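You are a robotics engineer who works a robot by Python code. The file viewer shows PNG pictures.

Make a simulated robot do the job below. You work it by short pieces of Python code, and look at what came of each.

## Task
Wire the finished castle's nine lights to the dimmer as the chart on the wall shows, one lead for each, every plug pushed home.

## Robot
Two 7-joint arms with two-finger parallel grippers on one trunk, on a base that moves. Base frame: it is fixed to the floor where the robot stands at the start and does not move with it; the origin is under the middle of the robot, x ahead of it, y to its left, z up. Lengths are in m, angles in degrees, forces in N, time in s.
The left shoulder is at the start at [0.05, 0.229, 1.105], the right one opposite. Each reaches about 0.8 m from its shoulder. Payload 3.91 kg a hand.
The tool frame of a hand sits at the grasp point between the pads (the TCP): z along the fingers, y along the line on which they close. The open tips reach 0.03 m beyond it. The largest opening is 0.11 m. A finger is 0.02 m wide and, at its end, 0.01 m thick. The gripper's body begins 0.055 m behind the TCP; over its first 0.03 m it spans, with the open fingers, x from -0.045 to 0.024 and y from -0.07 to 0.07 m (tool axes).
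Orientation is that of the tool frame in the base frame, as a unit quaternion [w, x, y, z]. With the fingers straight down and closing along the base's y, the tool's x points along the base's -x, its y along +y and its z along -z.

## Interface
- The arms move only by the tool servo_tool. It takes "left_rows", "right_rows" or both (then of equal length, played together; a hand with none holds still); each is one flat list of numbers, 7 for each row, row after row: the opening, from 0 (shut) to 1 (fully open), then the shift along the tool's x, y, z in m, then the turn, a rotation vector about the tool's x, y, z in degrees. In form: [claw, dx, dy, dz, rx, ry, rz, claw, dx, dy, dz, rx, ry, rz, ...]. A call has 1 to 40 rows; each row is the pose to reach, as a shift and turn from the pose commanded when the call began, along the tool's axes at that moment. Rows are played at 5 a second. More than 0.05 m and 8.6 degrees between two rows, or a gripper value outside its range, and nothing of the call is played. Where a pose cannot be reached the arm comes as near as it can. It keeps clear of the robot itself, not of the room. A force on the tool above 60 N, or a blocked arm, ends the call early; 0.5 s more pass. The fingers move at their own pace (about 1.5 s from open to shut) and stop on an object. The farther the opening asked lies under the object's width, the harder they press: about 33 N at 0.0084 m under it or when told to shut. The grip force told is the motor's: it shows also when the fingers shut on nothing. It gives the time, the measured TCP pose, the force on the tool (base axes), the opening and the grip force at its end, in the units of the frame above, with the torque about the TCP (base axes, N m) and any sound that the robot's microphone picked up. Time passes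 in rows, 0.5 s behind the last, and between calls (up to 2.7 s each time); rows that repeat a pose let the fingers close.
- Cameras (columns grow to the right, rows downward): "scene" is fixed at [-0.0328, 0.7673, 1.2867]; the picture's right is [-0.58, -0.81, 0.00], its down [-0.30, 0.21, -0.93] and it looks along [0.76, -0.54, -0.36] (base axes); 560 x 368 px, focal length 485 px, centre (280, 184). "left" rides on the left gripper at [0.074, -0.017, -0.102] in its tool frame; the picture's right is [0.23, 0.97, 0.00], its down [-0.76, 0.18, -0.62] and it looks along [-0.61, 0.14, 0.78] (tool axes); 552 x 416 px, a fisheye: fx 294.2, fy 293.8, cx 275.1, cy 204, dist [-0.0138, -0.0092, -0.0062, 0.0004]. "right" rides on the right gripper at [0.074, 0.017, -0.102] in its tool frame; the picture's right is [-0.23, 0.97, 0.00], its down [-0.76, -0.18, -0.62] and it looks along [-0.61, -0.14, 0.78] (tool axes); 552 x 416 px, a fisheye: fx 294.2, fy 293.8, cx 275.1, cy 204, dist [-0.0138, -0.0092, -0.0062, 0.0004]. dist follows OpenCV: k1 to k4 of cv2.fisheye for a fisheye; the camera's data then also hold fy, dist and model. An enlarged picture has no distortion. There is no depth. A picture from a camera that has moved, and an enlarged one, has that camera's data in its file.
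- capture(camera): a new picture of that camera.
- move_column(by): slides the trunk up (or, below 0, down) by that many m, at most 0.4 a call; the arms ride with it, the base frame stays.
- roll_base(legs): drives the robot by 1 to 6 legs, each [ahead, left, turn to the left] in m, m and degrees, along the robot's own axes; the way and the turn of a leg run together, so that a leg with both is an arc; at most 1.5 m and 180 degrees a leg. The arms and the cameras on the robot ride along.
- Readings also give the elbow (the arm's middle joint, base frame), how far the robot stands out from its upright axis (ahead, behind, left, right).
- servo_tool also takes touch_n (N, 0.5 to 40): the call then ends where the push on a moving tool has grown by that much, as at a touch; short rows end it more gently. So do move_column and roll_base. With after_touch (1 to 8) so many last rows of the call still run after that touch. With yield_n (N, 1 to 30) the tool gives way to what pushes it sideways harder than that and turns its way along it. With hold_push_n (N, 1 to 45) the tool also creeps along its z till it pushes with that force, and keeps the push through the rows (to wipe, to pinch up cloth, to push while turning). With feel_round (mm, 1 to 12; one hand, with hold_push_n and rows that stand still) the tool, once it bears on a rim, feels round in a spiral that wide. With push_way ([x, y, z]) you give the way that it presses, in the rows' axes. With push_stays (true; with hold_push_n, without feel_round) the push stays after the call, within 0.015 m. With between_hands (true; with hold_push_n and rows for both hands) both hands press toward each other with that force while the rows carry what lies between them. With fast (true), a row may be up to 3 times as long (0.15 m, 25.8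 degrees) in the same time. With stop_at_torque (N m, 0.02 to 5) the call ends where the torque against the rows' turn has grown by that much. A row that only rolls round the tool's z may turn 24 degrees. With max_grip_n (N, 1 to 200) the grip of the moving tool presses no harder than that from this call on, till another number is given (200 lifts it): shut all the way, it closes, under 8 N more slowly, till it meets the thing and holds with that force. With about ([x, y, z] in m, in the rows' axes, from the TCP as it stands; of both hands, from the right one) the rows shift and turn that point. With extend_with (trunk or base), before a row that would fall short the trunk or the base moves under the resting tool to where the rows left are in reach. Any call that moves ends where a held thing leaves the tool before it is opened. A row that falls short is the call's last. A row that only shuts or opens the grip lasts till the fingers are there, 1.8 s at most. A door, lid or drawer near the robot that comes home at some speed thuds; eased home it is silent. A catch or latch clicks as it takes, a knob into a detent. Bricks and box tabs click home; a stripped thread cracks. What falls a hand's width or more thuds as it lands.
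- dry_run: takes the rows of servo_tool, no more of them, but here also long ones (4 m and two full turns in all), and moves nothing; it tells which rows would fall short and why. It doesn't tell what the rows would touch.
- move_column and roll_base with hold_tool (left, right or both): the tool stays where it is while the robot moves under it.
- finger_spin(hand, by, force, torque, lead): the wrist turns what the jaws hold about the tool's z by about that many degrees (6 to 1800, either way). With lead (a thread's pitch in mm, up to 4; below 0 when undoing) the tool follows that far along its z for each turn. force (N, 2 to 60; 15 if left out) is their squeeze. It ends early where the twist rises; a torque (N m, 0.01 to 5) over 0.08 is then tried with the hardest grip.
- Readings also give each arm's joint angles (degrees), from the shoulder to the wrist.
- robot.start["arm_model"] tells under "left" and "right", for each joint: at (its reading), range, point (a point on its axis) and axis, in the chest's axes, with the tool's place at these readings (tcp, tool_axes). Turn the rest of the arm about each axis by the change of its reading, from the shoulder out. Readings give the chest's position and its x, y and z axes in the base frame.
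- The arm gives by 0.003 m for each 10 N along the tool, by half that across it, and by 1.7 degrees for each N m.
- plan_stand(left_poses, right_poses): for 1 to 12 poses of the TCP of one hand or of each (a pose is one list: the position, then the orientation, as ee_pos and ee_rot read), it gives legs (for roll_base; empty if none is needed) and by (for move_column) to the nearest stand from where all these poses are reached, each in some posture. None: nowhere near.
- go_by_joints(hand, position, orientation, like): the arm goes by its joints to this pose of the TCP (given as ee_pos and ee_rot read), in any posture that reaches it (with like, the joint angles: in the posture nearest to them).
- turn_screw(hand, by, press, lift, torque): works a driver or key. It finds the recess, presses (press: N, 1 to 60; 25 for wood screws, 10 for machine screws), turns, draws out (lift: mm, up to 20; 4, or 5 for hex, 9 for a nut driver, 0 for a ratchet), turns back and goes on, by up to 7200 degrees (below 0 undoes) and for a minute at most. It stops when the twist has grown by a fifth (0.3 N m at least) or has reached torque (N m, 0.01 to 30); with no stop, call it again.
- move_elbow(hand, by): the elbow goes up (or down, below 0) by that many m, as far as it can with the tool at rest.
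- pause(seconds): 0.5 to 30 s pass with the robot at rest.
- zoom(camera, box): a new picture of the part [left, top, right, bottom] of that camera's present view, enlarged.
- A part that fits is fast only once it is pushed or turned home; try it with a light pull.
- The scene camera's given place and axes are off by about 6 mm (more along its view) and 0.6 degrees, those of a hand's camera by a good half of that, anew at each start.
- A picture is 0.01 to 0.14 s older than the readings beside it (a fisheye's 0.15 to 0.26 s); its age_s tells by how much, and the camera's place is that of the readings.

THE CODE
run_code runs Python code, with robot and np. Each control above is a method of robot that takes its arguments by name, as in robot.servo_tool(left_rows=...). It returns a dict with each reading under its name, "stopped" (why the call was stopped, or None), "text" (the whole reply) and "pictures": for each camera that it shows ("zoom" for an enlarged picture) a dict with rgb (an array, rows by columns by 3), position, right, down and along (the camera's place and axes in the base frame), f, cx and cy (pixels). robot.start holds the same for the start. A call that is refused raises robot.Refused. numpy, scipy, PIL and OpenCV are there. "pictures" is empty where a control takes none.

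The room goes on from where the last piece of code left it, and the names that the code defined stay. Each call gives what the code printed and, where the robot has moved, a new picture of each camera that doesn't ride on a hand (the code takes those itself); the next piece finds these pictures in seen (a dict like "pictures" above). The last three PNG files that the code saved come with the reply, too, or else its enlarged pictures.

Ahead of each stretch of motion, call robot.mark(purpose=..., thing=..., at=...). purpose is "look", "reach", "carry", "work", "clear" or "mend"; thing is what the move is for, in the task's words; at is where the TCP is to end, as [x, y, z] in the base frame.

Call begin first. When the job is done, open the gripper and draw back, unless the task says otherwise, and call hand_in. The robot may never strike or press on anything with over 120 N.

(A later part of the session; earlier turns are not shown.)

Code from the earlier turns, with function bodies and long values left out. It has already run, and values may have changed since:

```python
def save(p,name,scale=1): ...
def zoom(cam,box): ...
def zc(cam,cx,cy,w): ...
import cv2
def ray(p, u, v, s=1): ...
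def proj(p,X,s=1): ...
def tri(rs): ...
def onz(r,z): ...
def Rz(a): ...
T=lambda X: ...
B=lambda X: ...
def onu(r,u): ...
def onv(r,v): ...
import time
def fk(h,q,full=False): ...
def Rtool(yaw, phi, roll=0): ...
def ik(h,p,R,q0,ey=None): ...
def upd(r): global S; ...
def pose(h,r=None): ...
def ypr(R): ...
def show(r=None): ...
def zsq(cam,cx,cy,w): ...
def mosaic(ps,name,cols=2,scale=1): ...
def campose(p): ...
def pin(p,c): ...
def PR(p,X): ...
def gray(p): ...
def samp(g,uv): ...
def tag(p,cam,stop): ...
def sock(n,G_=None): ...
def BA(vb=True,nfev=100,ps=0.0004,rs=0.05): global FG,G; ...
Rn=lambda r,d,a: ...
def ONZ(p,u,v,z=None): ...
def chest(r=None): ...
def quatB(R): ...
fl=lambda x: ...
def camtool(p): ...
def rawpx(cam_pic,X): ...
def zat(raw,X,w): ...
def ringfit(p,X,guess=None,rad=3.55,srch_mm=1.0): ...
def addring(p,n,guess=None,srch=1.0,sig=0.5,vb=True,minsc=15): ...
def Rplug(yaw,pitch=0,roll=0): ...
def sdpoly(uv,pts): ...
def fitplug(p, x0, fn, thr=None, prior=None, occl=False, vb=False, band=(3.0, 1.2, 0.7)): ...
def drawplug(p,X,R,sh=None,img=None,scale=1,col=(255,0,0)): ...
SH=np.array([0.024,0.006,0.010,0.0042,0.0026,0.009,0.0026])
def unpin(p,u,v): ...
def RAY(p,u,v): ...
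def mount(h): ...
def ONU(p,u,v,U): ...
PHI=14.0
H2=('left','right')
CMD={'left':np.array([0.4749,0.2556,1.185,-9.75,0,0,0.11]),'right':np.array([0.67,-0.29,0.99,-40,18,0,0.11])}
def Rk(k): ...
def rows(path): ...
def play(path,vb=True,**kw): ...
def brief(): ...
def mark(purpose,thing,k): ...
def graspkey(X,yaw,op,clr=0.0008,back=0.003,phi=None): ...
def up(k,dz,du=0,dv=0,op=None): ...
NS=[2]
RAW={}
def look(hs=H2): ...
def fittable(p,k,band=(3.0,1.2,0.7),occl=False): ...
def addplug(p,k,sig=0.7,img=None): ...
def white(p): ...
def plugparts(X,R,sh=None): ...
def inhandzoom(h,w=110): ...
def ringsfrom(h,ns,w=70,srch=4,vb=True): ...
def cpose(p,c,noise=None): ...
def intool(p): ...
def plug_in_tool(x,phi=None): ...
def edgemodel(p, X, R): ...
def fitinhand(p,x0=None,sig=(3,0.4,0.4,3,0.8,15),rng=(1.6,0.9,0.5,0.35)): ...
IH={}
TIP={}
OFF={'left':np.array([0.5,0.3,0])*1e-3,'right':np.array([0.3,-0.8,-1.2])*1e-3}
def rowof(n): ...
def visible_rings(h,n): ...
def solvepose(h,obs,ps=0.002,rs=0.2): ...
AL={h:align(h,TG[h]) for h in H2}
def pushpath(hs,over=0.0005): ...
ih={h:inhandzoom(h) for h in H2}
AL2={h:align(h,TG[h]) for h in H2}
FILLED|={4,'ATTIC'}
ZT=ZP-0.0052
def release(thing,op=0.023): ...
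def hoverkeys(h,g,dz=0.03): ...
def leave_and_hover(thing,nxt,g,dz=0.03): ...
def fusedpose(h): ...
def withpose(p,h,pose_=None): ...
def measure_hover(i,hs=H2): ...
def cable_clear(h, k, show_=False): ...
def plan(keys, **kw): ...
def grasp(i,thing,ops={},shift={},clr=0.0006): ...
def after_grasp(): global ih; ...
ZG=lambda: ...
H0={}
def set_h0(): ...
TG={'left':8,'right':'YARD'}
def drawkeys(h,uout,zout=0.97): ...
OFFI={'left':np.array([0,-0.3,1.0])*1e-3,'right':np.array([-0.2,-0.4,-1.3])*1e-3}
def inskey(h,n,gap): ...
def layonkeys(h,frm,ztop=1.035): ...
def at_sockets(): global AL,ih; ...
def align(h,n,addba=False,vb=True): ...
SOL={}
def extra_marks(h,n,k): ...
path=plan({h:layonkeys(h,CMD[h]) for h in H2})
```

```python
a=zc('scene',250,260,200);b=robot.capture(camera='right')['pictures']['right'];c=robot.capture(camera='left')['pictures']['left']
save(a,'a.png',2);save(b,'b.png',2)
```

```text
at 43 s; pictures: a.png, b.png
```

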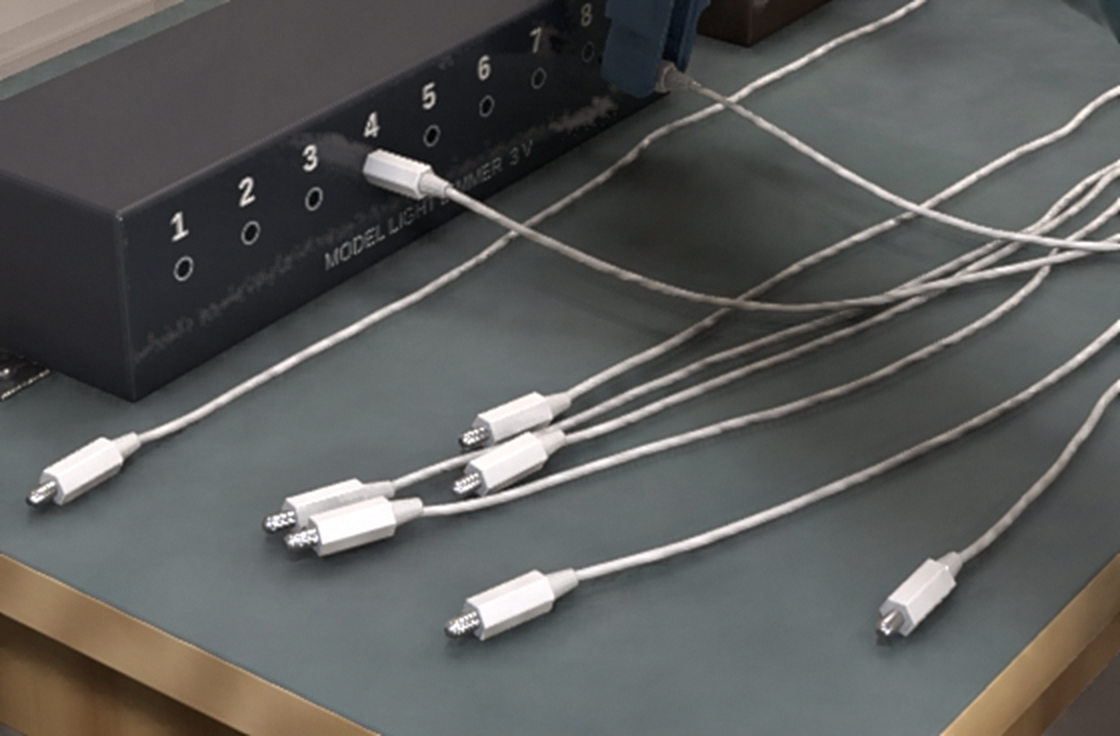

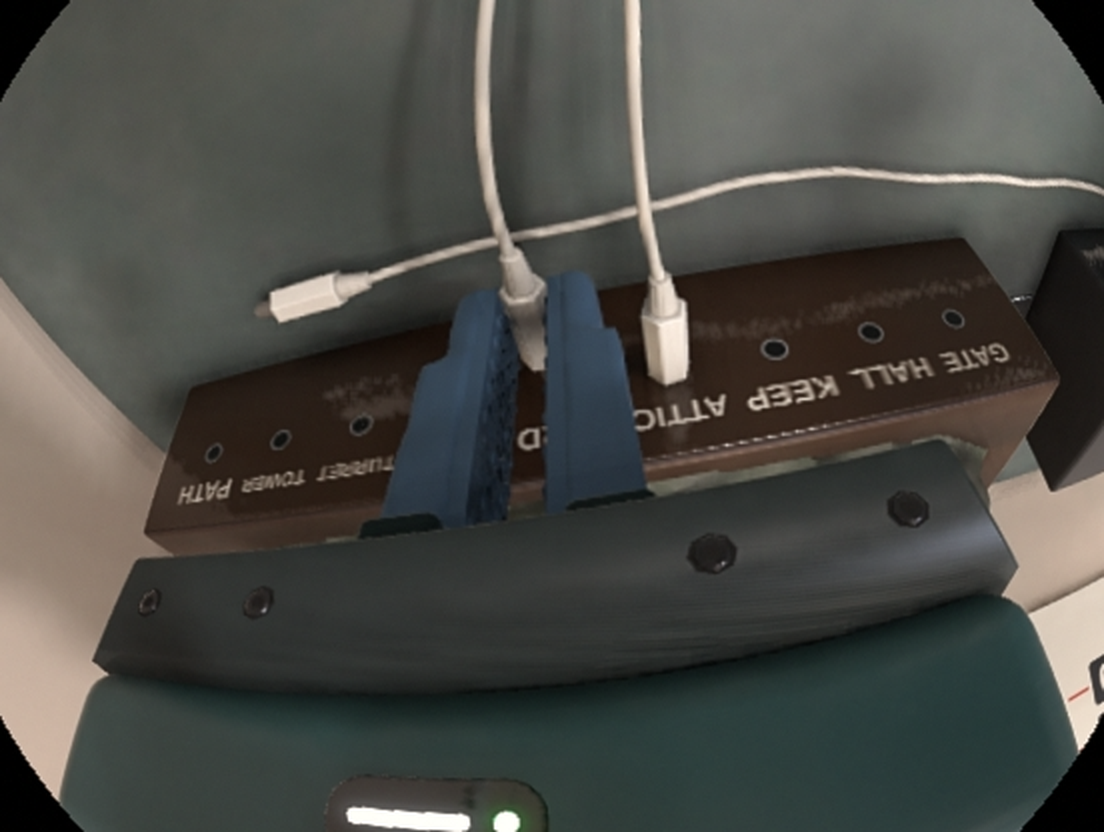

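```python
def pushpath(hs,over=0.0045):
    path={}
    for h in hs:
        d=AL[h][0];k=CMD[h].copy();k[1]-=d[1];k[2]-=d[2];tot=-d[0]+SH[5]+over
        us=[max(0.001,-d[0]-0.004),-d[0]-0.0005,-d[0]+0.003,-d[0]+0.007,-d[0]+0.0105,tot,tot]
        path[h]=np.array([up(k,0,du=u) for u in us])
    return path
def push(thing):
    global ih,AL2
    pp=pushpath(H2);mark('work',thing,pp['right'][-1])
    r=play(pp,touch_n=25)
    look();ih={h:inhandzoom(h) for h in H2};AL2={h:align(h,TG[h]) for h in H2}
    heard=' '.join(l for l in r['text'].split('\n') if 'heard' in l)
    ok=r['stopped'] is None and heard.count('snap')>=2 and all(AL2[h][0][0]+AL2[h][0][2]*1.2>0.0083 for h in H2)
    print('home' if ok else 'NOT CONFIRMED');return ok
at_sockets()
ok=push('plugs into channel 8 and YARD')
if ok:
    FILLED|={8,'YARD'}
    mark('clear','plugs in channel 8 and YARD',up(CMD['right'],0,du=-0.003));play(release(''),vb=False)
    tl=np.r_[0.67,0.17,0.95,80,PHI,0,0.04];tr=np.r_[0.62,-0.36,0.96,-80,PHI,0,0.04]
    mark('reach','plugs of the next lead',tr)
    keys={}
    for h,t in (('left',tl),('right',tr)):
        a=up(CMD[h],0.026,du=-0.008);keys[h]=[a,t]
    play(plan(keys));look()
    save(RAW['left'],'a.png',2);save(RAW['right'],'b.png',2);save(zc('scene',280,250,280),'c.png',2)
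```

```text
l13 cam-cmd [0.9 1.  1.8] [ 0.16 -0.21 -0.16] read-cam in tool [0.3 0.4 1.5]
r13 cam-cmd [ 1.2 -1.   0.2] [-0.   -0.22 -0.16] read-cam in tool [0.7 0.4 0.6]
left 8 marks 4 maxres 0.3 tip-socket mm [-6.3   1.18 -0.81] axis yaw/pitch [0.4 0. ] inhand [-0.5 -0.5  0.   0.2  0.2  0. ] OFF [0.9 0.9 0.3] vs readings [-0.1 -0.4  0.3]
right YARD marks 6 maxres 0.3 tip-socket mm [-5.62 -1.24  0.01] axis yaw/pitch [-0.2 -1. ] inhand [ 0.3 -0.5 -0.  -0.9 -0.3 -0.2] OFF [ 1.3 -1.4 -1.1] vs readings [ 0.4 -0.6 -0.6]
l [ 0.8074 -0.0321  0.8866] d [-2.4  0.9  0.2] [ 0.4 -0.8  0.2] op 0.0106 gr 32.9 F [-6.9  5.3  0.5] elb [0.606 0.22  1.107] q [91, -7, -102, 46, -93, 76, -116]
r [ 0.8064 -0.2985  0.8874] d [-1.7 -0.8 -0.7] [-0.1 -1.  -0.2] op 0.0104 gr 33.1 F [-8.4 -0.6  1.3] elb [ 0.464 -0.329  1.05 ] q [75, 35, -66, 57, 69, -83, 10]
t 50.2 stopped None chest z 1.1099 ["left joints allow a turn about the tool's z of: [50.0, -290.0]", "right joints allow a turn about the tool's z of: [170.0, -180.0]", 'heard: snap, snap, thud']
l14 cam-cmd [-2.1  0.7  2.1] [ 0.39 -0.77  0.21] read-cam in tool [0.7 0.3 1.7]
r14 cam-cmd [-1.3 -0.9 -0.7] [-0.01 -0.91 -0.2 ] read-cam in tool [ 0.3  0.  -0.1]
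left 8 marks 4 maxres 0.3 tip-socket mm [ 9.28 -0.06 -0.11] axis yaw/pitch [ 0.3 -0.9] inhand [-0.5 -0.5 -0.  -0.4 -0.   1.4] OFF [-3.2  0.7  0.6] vs readings [-0.9 -0.1  0.5]
right YARD marks 6 maxres 0.3 tip-socket mm [ 9.29 -0.16 -0.34] axis yaw/pitch [-0.3 -1.5] inhand [ 0.2 -0.5 -0.  -0.9 -0.3  0.1] OFF [-2.6 -1.5 -1.2] vs readings [-1.1 -0.6 -0.2]
home
l [0.6696 0.1702 0.9501] d [-0.4  0.2  0.1] [-0.1 -0.1  0. ] op 0.0407 gr 0.1 F [ 0.2 -0.1 -0.4] elb [0.605 0.417 1.187] q [106, 30, -105, 105, -82, 93, -17]
r [ 0.6202 -0.36    0.96  ] d [ 0.2 -0.  -0. ] [0.1 0.  0. ] op 0.0404 gr 0.0 F [-0.7  0.1  1.1] elb [ 0.339 -0.417  1.071] q [71, 64, -59, 100, 70, -108, 100]
t 56.5 stopped None chest z 1.1109 ["left joints allow a turn about the tool's z of: [150.0, -190.0]", "right joints allow a turn about the tool's z of: [70.0, -270.0]"]
l15 cam-cmd [ 0.3 -0.2  0.2] [-0.13 -0.08 -0.03] read-cam in tool [-0.2  0.7  0.1]
r15 cam-cmd [-0.3 -1.6 -0.2] [-0.05  0.03 -0.19] read-cam in tool [ 1.4  0.7 -0.5]
at 58 s; pictures: scene, a.png, b.png, c.png
```

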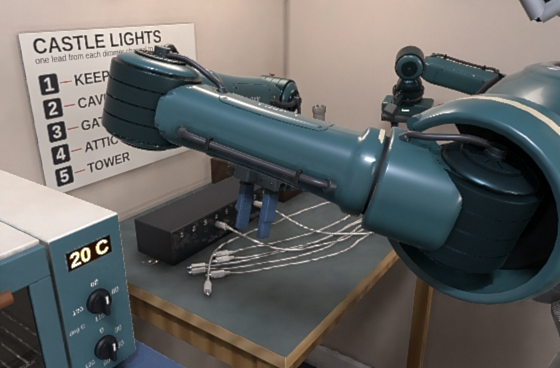

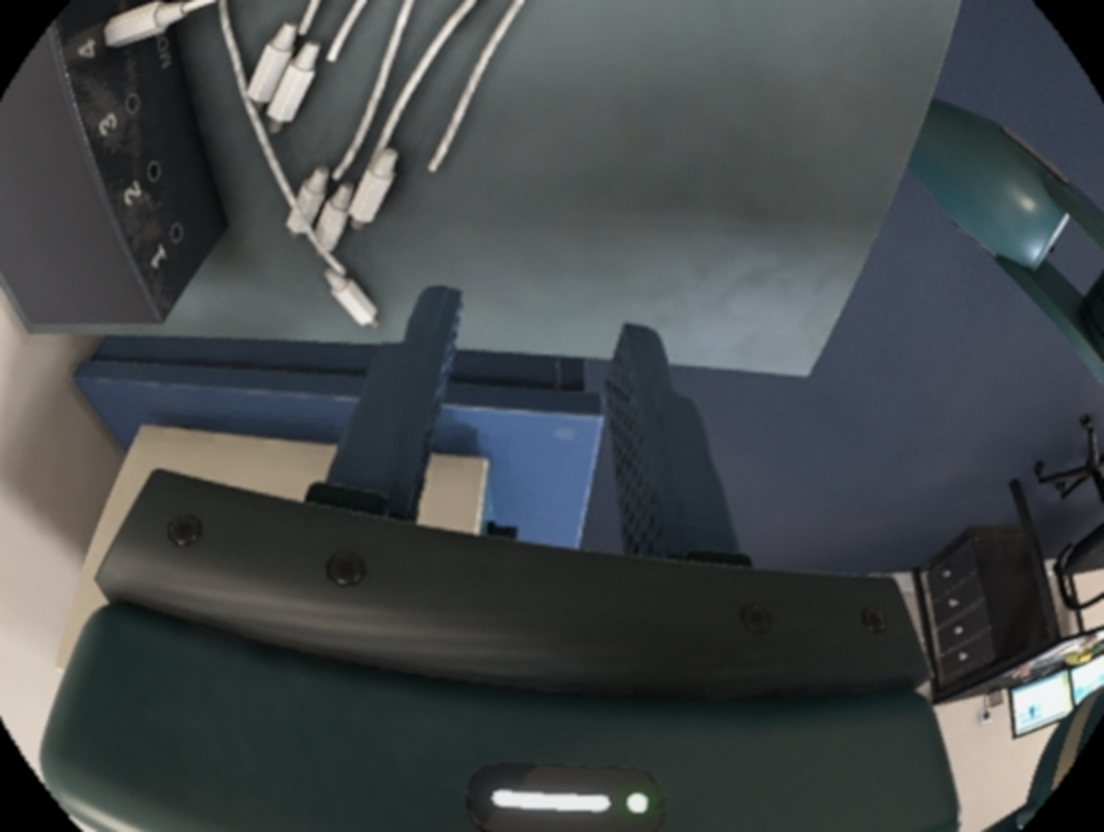

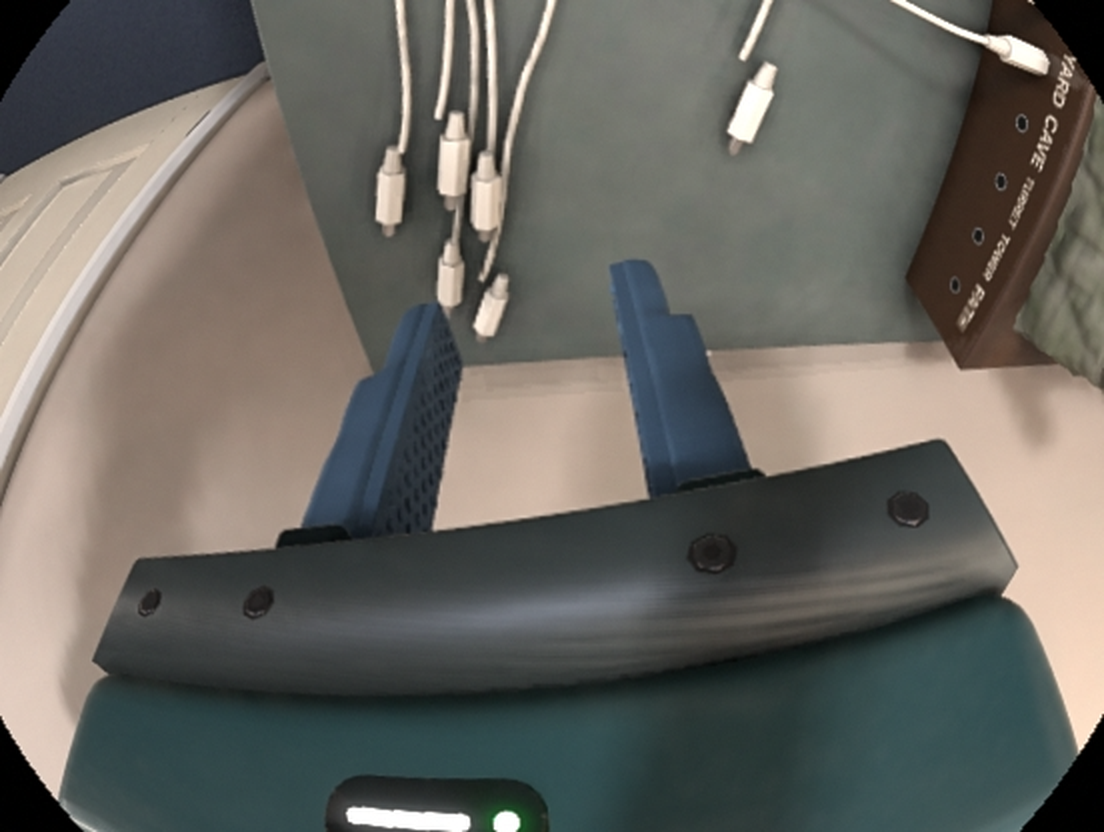

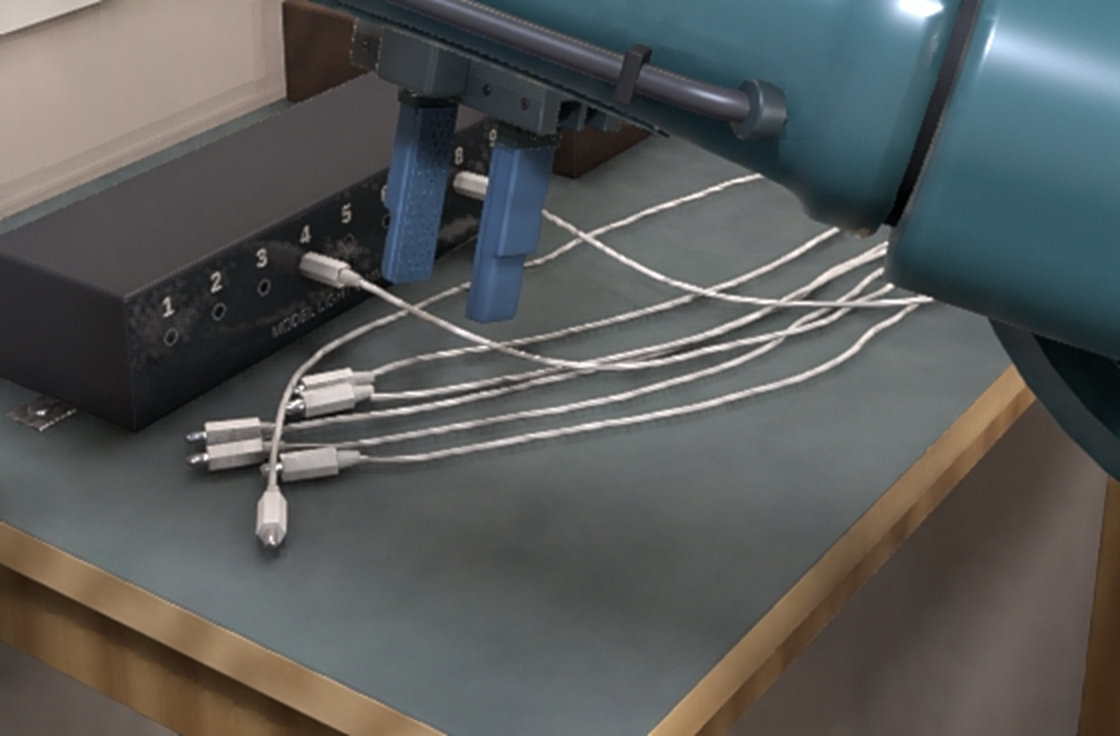

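```python
oldR,oldL=withpose(RAW['right'],'right'),withpose(RAW['left'],'left')
print('R',[ONZ(oldR,a/2,b/2).round(3).tolist() for a,b in [(391,198),(455,170),(486,204),(450,280),(490,312),(751,115)]])
print('L',[ONZ(oldL,a/2,b/2).round(3).tolist() for a,b in [(270,75),(291,96),(308,208),(333,228),(372,197),(355,303)]])
look();save(RAW['left'],'a.png',2);save(RAW['right'],'b.png',2);save(robot.capture(camera='scene')['pictures']['scene'],'c.png',2)
```

```text
R [[0.564, -0.391, 0.825], [0.593, -0.381, 0.825], [0.603, -0.399, 0.825], [0.582, -0.439, 0.825], [0.598, -0.461, 0.825], [0.712, -0.361, 0.825]]
L [[0.782, 0.135, 0.825], [0.774, 0.146, 0.825], [0.777, 0.2, 0.825], [0.767, 0.211, 0.825], [0.746, 0.195, 0.825], [0.765, 0.256, 0.825]]
l16 cam-cmd [ 0.3 -0.3  0.1] [-0.22 -0.07  0.02] read-cam in tool [-0.3  0.8  0.1]
r16 cam-cmd [ 1.6 -1.4 -0.7] [ 0.04 -0.06 -0.29] read-cam in tool [ 1.4 -1.2 -1. ]
at 62 s; pictures: a.png, b.png, c.png
```

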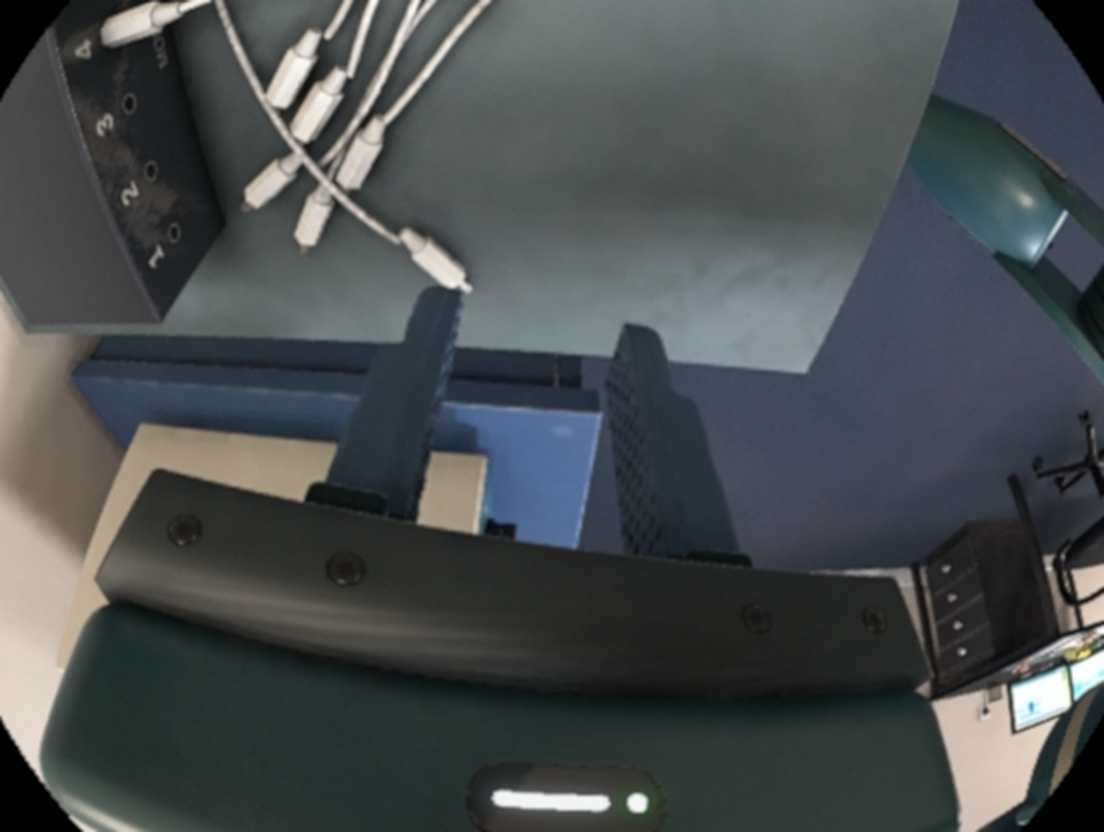

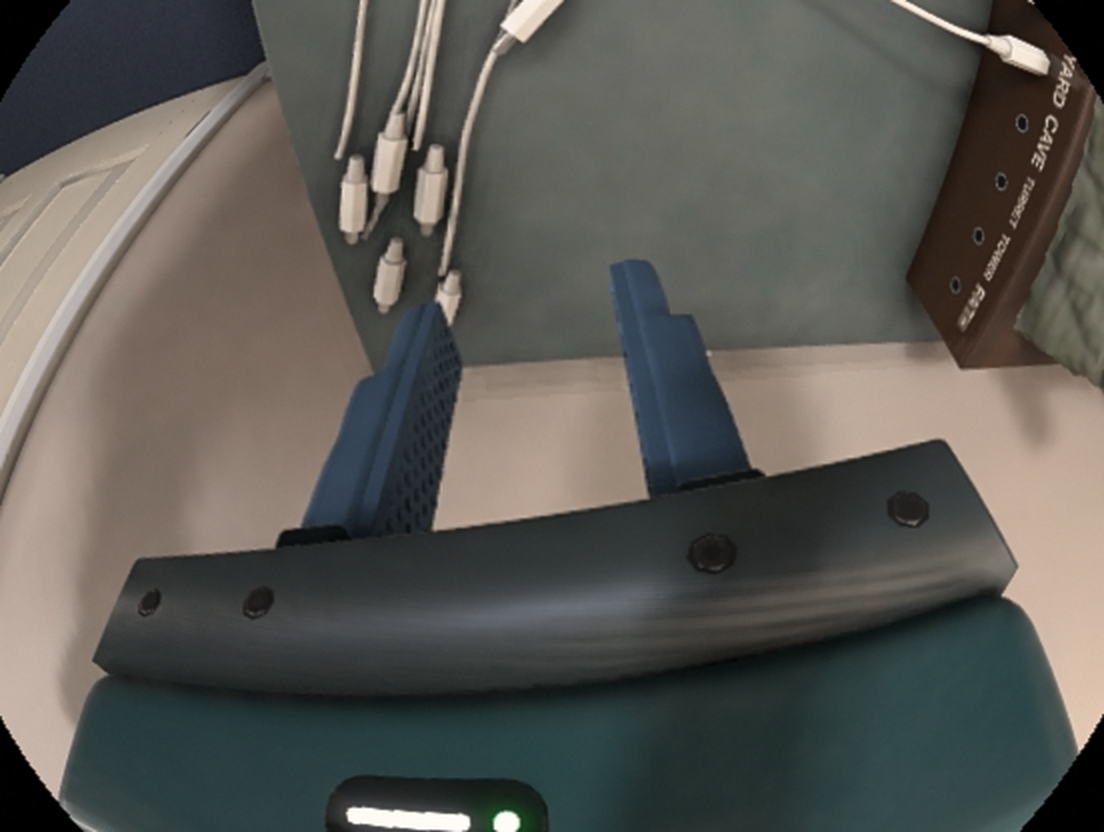

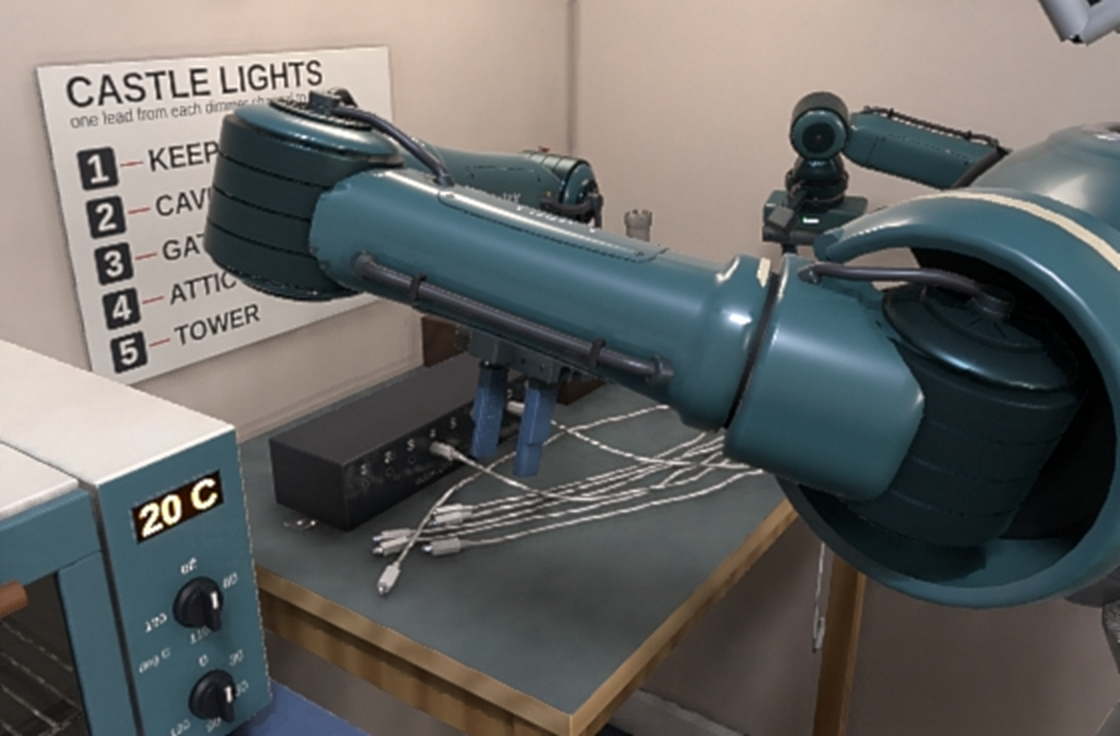

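```python
g=graspkey([0.572,-0.348,0],-90,0.11,clr=0.0006);g[2]+=0.0008
a=up(g,0.03);e=up(g,0,du=0.11,op=0.042)
p1=plan({'right':[a,g]},v=0.045,acc=2)
sw=np.array([up(g,0,du=0.11*t,op=o) for t,o in [(0.08,0.10),(0.2,0.085),(0.35,0.07),(0.52,0.055),(0.7,0.042),(0.87,0.042),(1,0.042)]])
mark('mend','loose leads creeping to the table edge',e)
play({'right':np.vstack([p1['right'],sw])})
look();zz=zc('scene',400,270,150)
save(RAW['left'],'a.png',2);save(RAW['right'],'b.png',2);save(zz,'c.png',2)
```

```text
l [0.6697 0.1699 0.95  ] d [-0.3 -0.1 -0. ] [-0.3  0.  -0.1] op 0.0407 gr 0.2 F [-0.3  0.  -0.1] elb [0.605 0.417 1.187] q [106, 30, -105, 105, -82, 93, -18]
r [ 0.6836 -0.3298  0.8535] d [ 1.6 -1.8  0.4] [ 0.   0.2 -0. ] op 0.0423 gr 0.1 F [0.7 0.2 0.1] elb [ 0.398 -0.378  1.028] q [65, 49, -65, 84, 60, -98, 111]
t 64.4 stopped None chest z 1.1106 ["right joints allow a turn about the tool's z of: [70.0, -280.0]", 'heard: thud, thud, thud']
l17 cam-cmd [ 0.3 -0.3  0.1] [-0.23 -0.06  0.01] read-cam in tool [-0.1  0.7  0.2]
r17 cam-cmd [ 1.7 -2.2  0.2] [ 0.02  0.11 -0.01] read-cam in tool [ 0.4 -0.  -0.3]
at 65 s; pictures: scene, a.png, b.png, c.png
```

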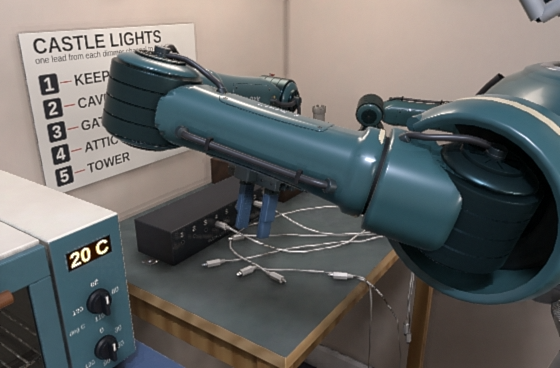

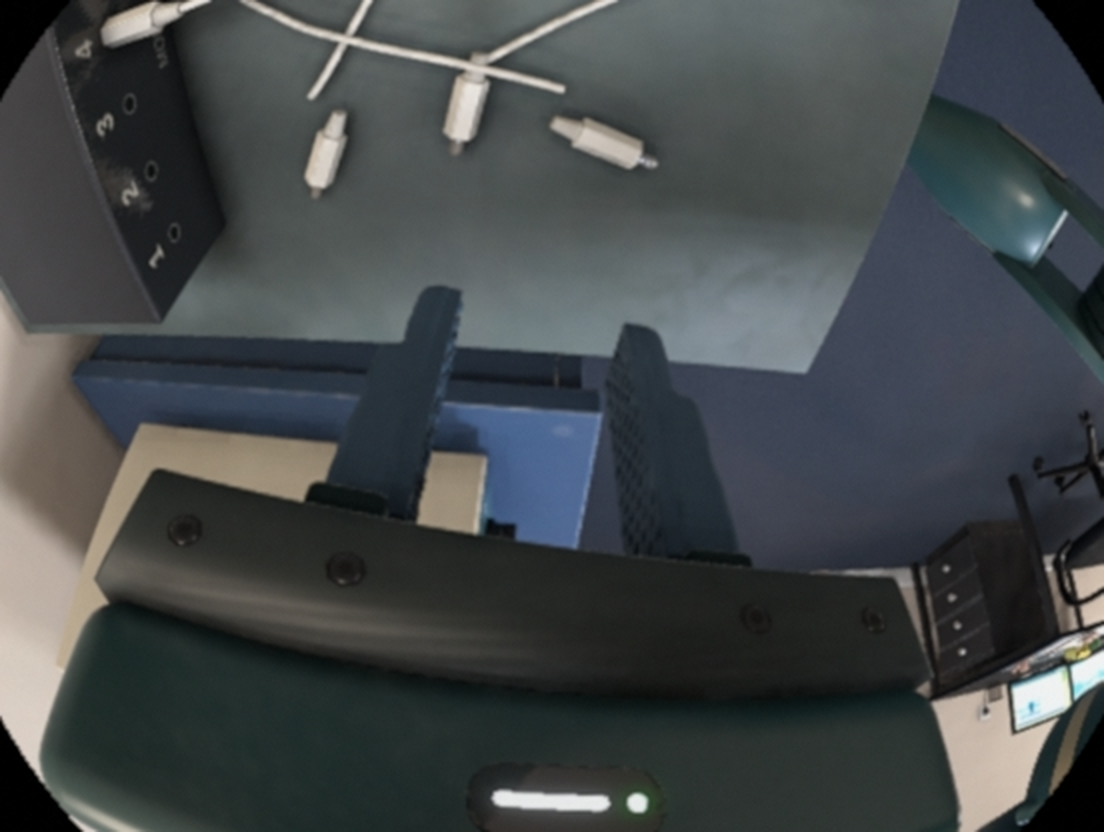

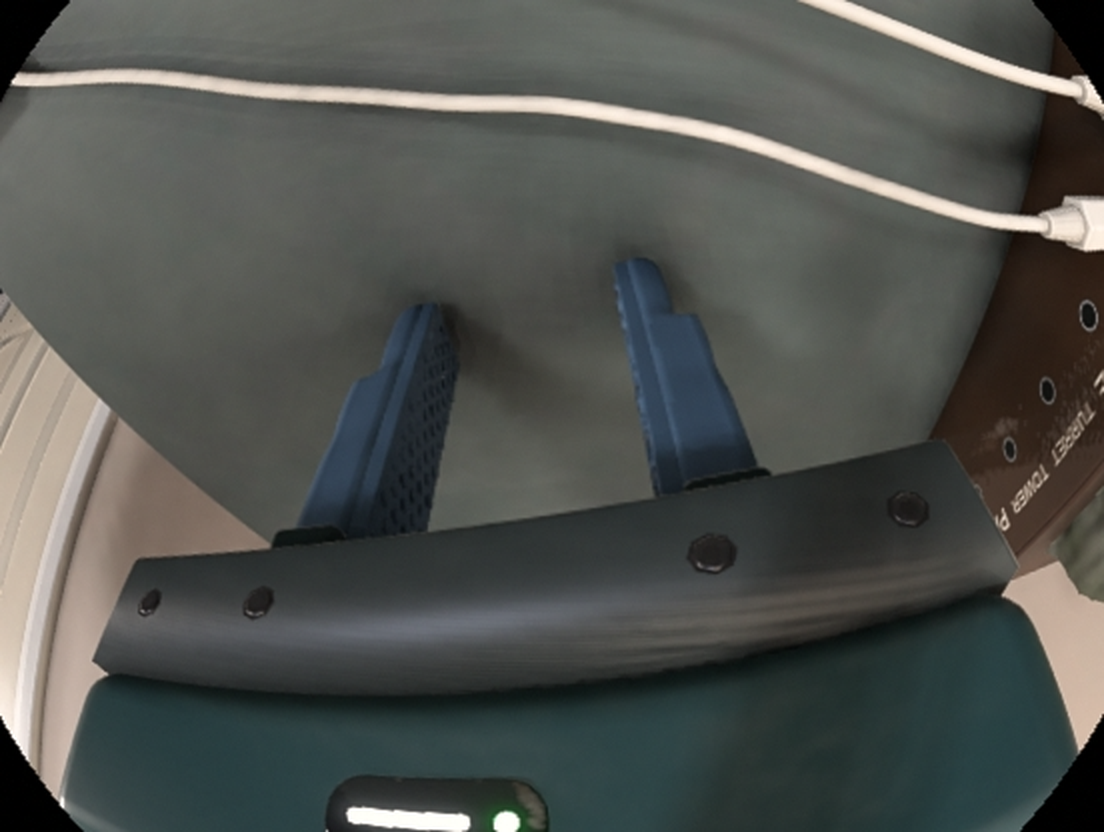

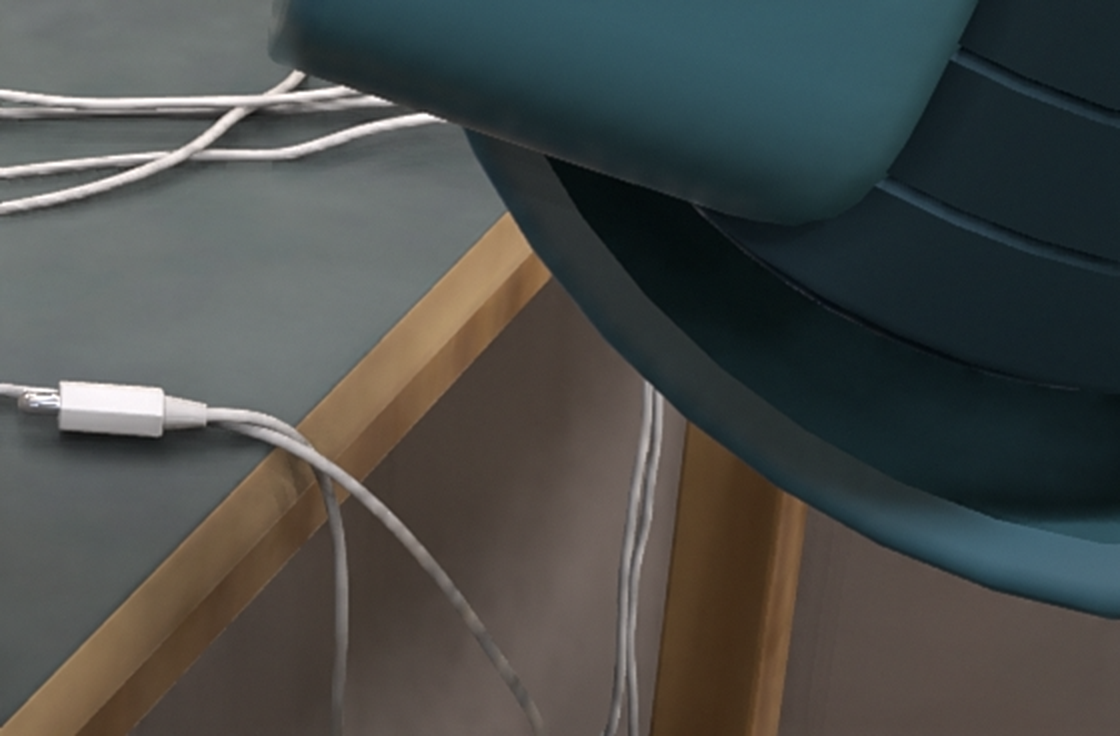

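```python
s_=robot.capture(camera='scene')['pictures']['scene'];look();zz=zc('scene',330,270,290)
save(RAW['left'],'a.png',2);save(s_,'b.png',2);save(zz,'c.png',2)
```

```text
l18 cam-cmd [ 0.3 -0.2  0.1] [-0.22 -0.07  0.01] read-cam in tool [0.  0.7 0.1]
r18 cam-cmd [ 1.4 -2.1 -0. ] [0.02 0.13 0.04] read-cam in tool [ 0.2  0.3 -0.4]
at 68 s; pictures: a.png, b.png, c.png
```

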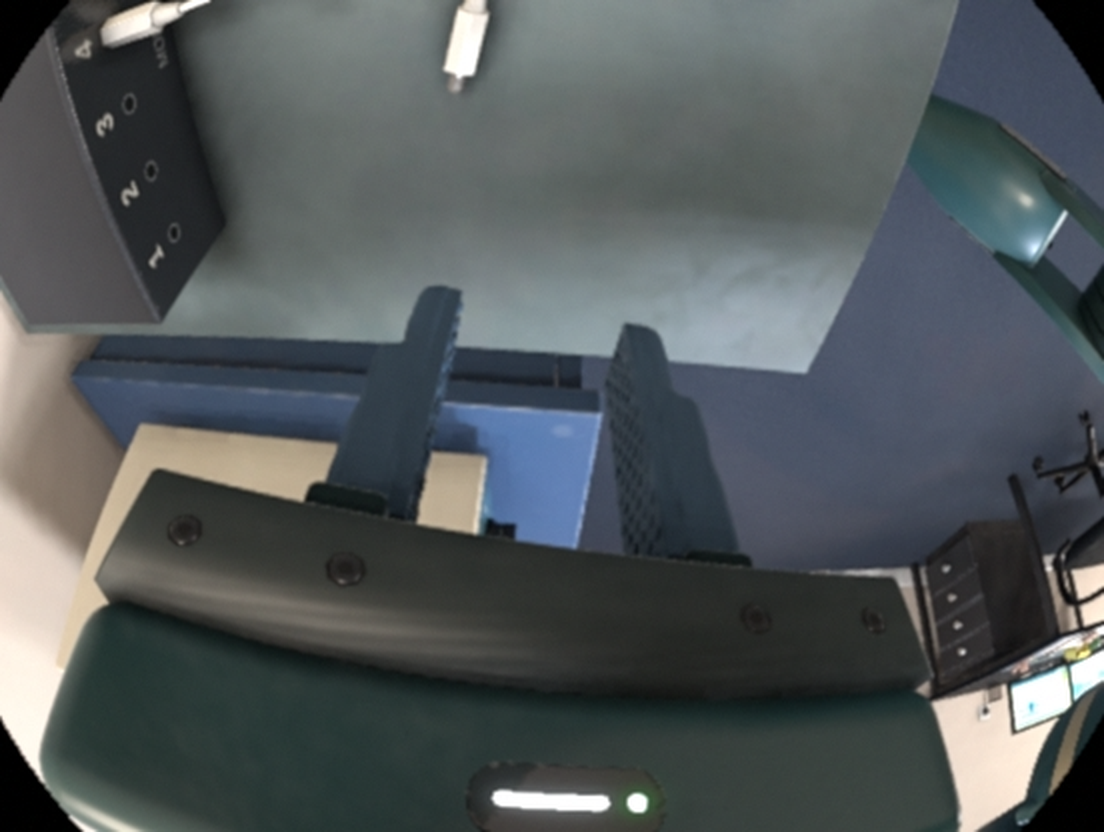

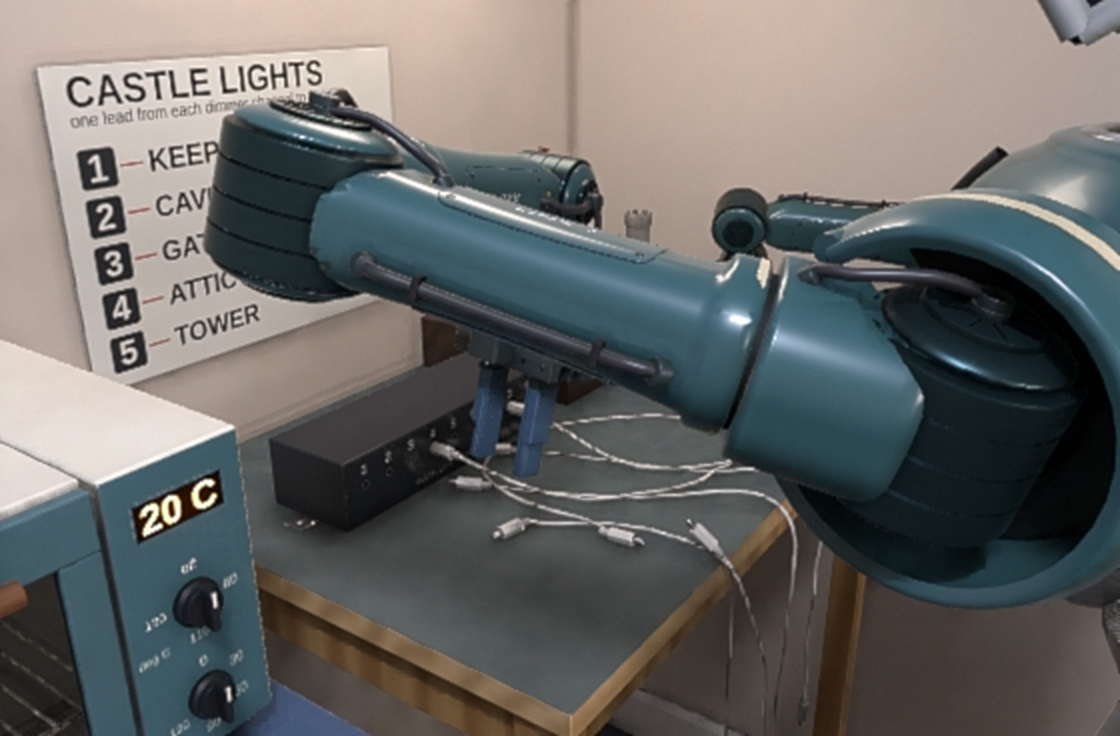

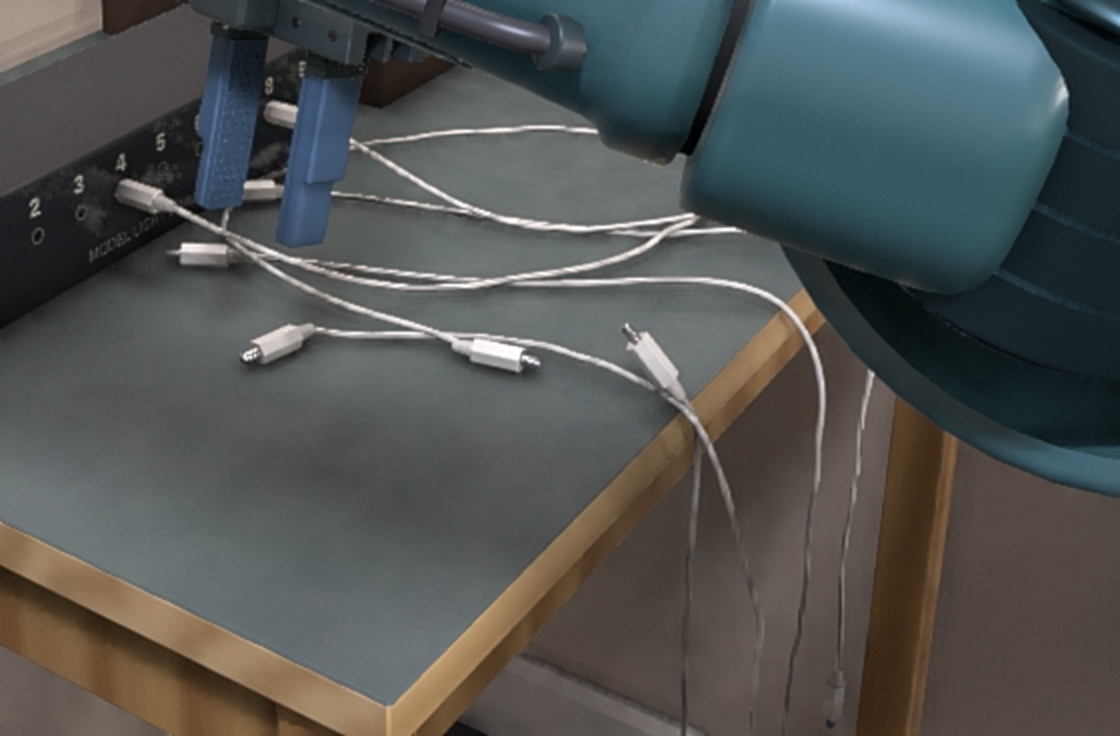

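```python
pl_=withpose(RAW['left'],'left');pr_=withpose(RAW['right'],'right')
eL=np.mean([ONZ(pl_,a/2,b/2,ZT)[0] for a,b in [(810,370),(880,200),(950,15)]]);eR=np.mean([ONZ(pr_,a/2,b/2,ZT)[0] for a,b in [(110,405),(260,535)]])
UE=min(eL,eR)
hv={'left':np.r_[UE-0.022,0.085,0.885,0,PHI,0,0.11],'right':np.r_[UE-0.022,-0.09,0.885,0,PHI,0,0.11]}
keys={'left':[(CMD['left']*0.7+hv['left']*0.3),hv['left']],'right':[np.r_[0.66,-0.32,0.905,-80,PHI,0,0.11],hv['right']]}
keys['left'][0][6]=0.11
mark('mend','leads sliding off the table edge',hv['left'])
play(plan(keys,v=0.11,w=22,acc=2),fast=True,vb=False)
NS[0]+=1
def crossings(h):
    p=withpose(tag(robot.capture(camera=h)['pictures'][h],h,h[0]+str(NS[0])),h,(pose(h)[0],Rk(CMD[h])));RAW[h]=p
    vs=np.arange(-0.12,0.12,0.001)+CMD[h][1];uv=PR(p,np.stack([0*vs+UE+0.008,vs,0*vs+ZT+0.002],1))
    val=samp(white(p),uv);on=(val>np.median(val)+45)&(uv[:,0]>5)&(uv[:,0]<547)
    idx=np.flatnonzero(on);gs=np.split(idx,np.flatnonzero(np.diff(idx)>1)+1) if len(idx) else []
    return [float(vs[g_].mean()) for g_ in gs]
cr={h:crossings(h) for h in H2}
def best(c,lo,hi,d):
    cand=np.arange(lo,hi,0.002);c=np.array(c)
    if not len(c): return d
    sc_=[(np.abs(c-x)<0.047).sum()-0.5*np.max(np.abs(c-x)[np.abs(c-x)<0.047],initial=0)/0.047-abs(x-d) for x in cand];return float(cand[int(np.argmax(sc_))])
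vl=best(cr['left'],0.03,0.2,0.085);vr=best(cr['right'],-0.22,vl-0.155,-0.09)
path={}
for h,v_ in (('left',vl),('right',vr)):
    k=hv[h].copy();k[1]=v_;n=int(np.ceil(max(abs(vl-0.085),abs(vr+0.09))/0.04))
    A=[CMD[h]+(k-CMD[h])*(i+1)/n for i in range(n)] if n else []
    path[h]=np.array(A+[up(k,-0.028),up(k,-0.054),up(k,-0.054,op=0)])
pre_=dict(RAW)
play(path);print(eL,eR,cr,vl,vr)
look();s_=robot.capture(camera='scene')['pictures']['scene']
mosaic([pre_['left'],pre_['right'],RAW['left'],RAW['right']],'a.png');save(s_,'b.png',2)
```

```text
l [0.508  0.0517 0.8336] d [ 0.4 -2.3  2.6] [-0.1 -0.2 -0.2] op 0.0107 gr 32.9 F [-0.8  0.4  0.8] elb [0.625 0.282 1.124] q [94, 5, -112, 123, -110, 79, -48]
r [ 0.5078 -0.1191  0.8299] d [ 0.2  0.9 -1.1] [-0.2 -0.   0. ] op 0.0012 gr 32.8 F [ 0.4  0.1 -0.5] elb [ 0.347 -0.399  1.007] q [55, 57, -78, 141, 52, -88, 71]
t 72.1 stopped None chest z 1.11 ["left joints allow a turn about the tool's z of: [130.0, -240.0]", "right joints allow a turn about the tool's z of: [130.0, -270.0]"]
0.5296530977794124 0.5300789262928718 {'left': [0.05450000000000008], 'right': [-0.12049999999999995, -0.03399999999999988]} 0.05400000000000002 -0.11999999999999991
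l20 cam-cmd [ 0.1 -3.9  3.5] [ 0.08 -0.23 -0.2 ] read-cam in tool [-0.1  1.6  0.9]
r20 cam-cmd [ 0.8 -0.9 -2.9] [-0.15  0.04 -0.09] read-cam in tool [ 0.2  1.9 -1.9]
at 72 s; pictures: scene, a.png, b.png
```

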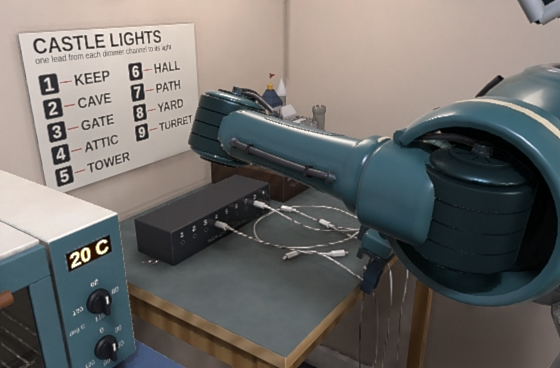

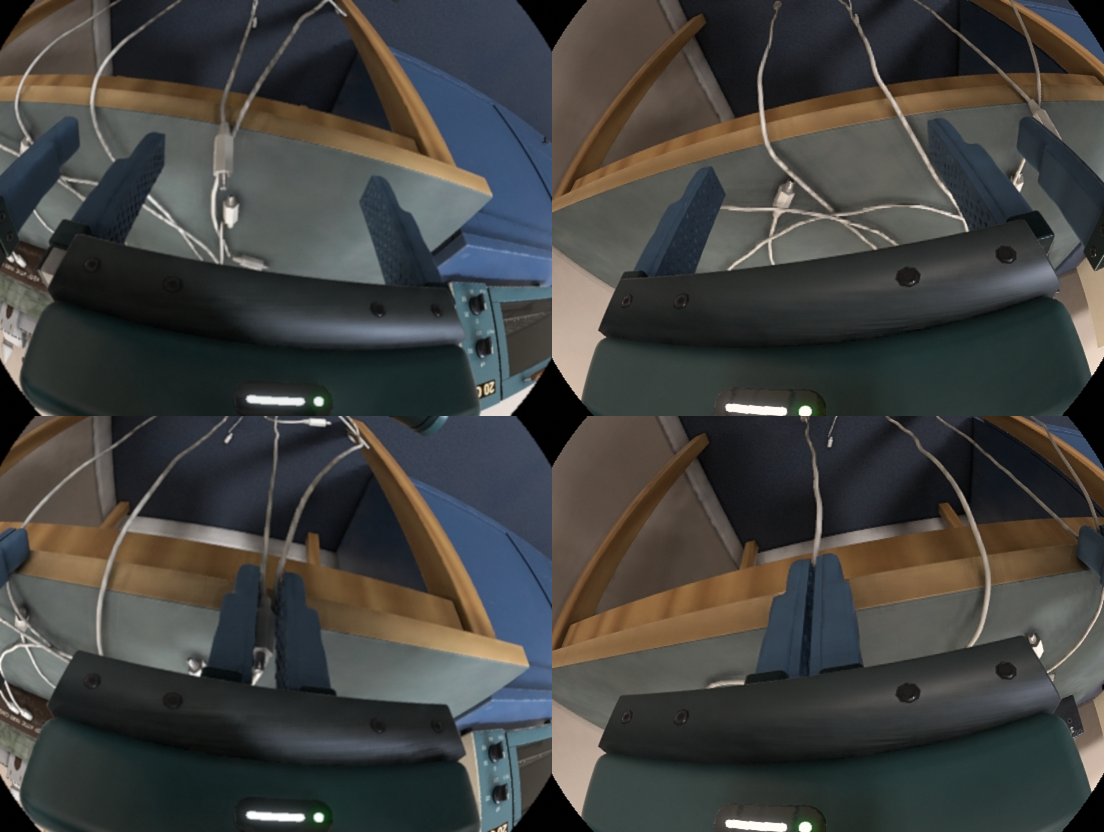

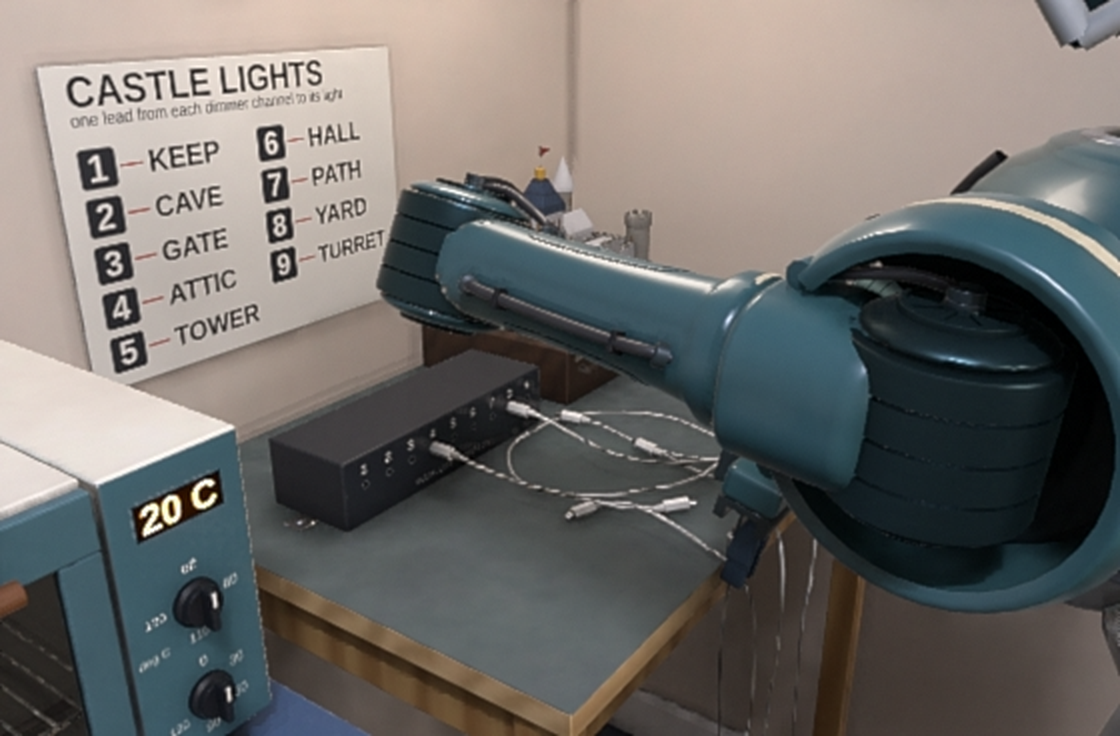

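```python
t0=time.time();look()
zl=zsq('left',262,205,120);zs_=zc('scene',315,240,150);zf=zsq('left',285,45,90);zr=zsq('right',265,185,140)
mosaic([zl,zr,zf,RAW['left']],'a.png');save(zs_,'b.png',2);save(RAW['right'],'c.png',2);print(time.time()-t0)
```

```text
l21 cam-cmd [ 0.1 -3.9  3.5] [ 0.08 -0.24 -0.21] read-cam in tool [-0.1  1.6  0.9]
r21 cam-cmd [ 0.7 -1.  -2.9] [-0.16  0.04 -0.08] read-cam in tool [ 0.1  1.9 -1.9]
28.307454109191895
at 75 s; pictures: a.png, b.png, c.png
```

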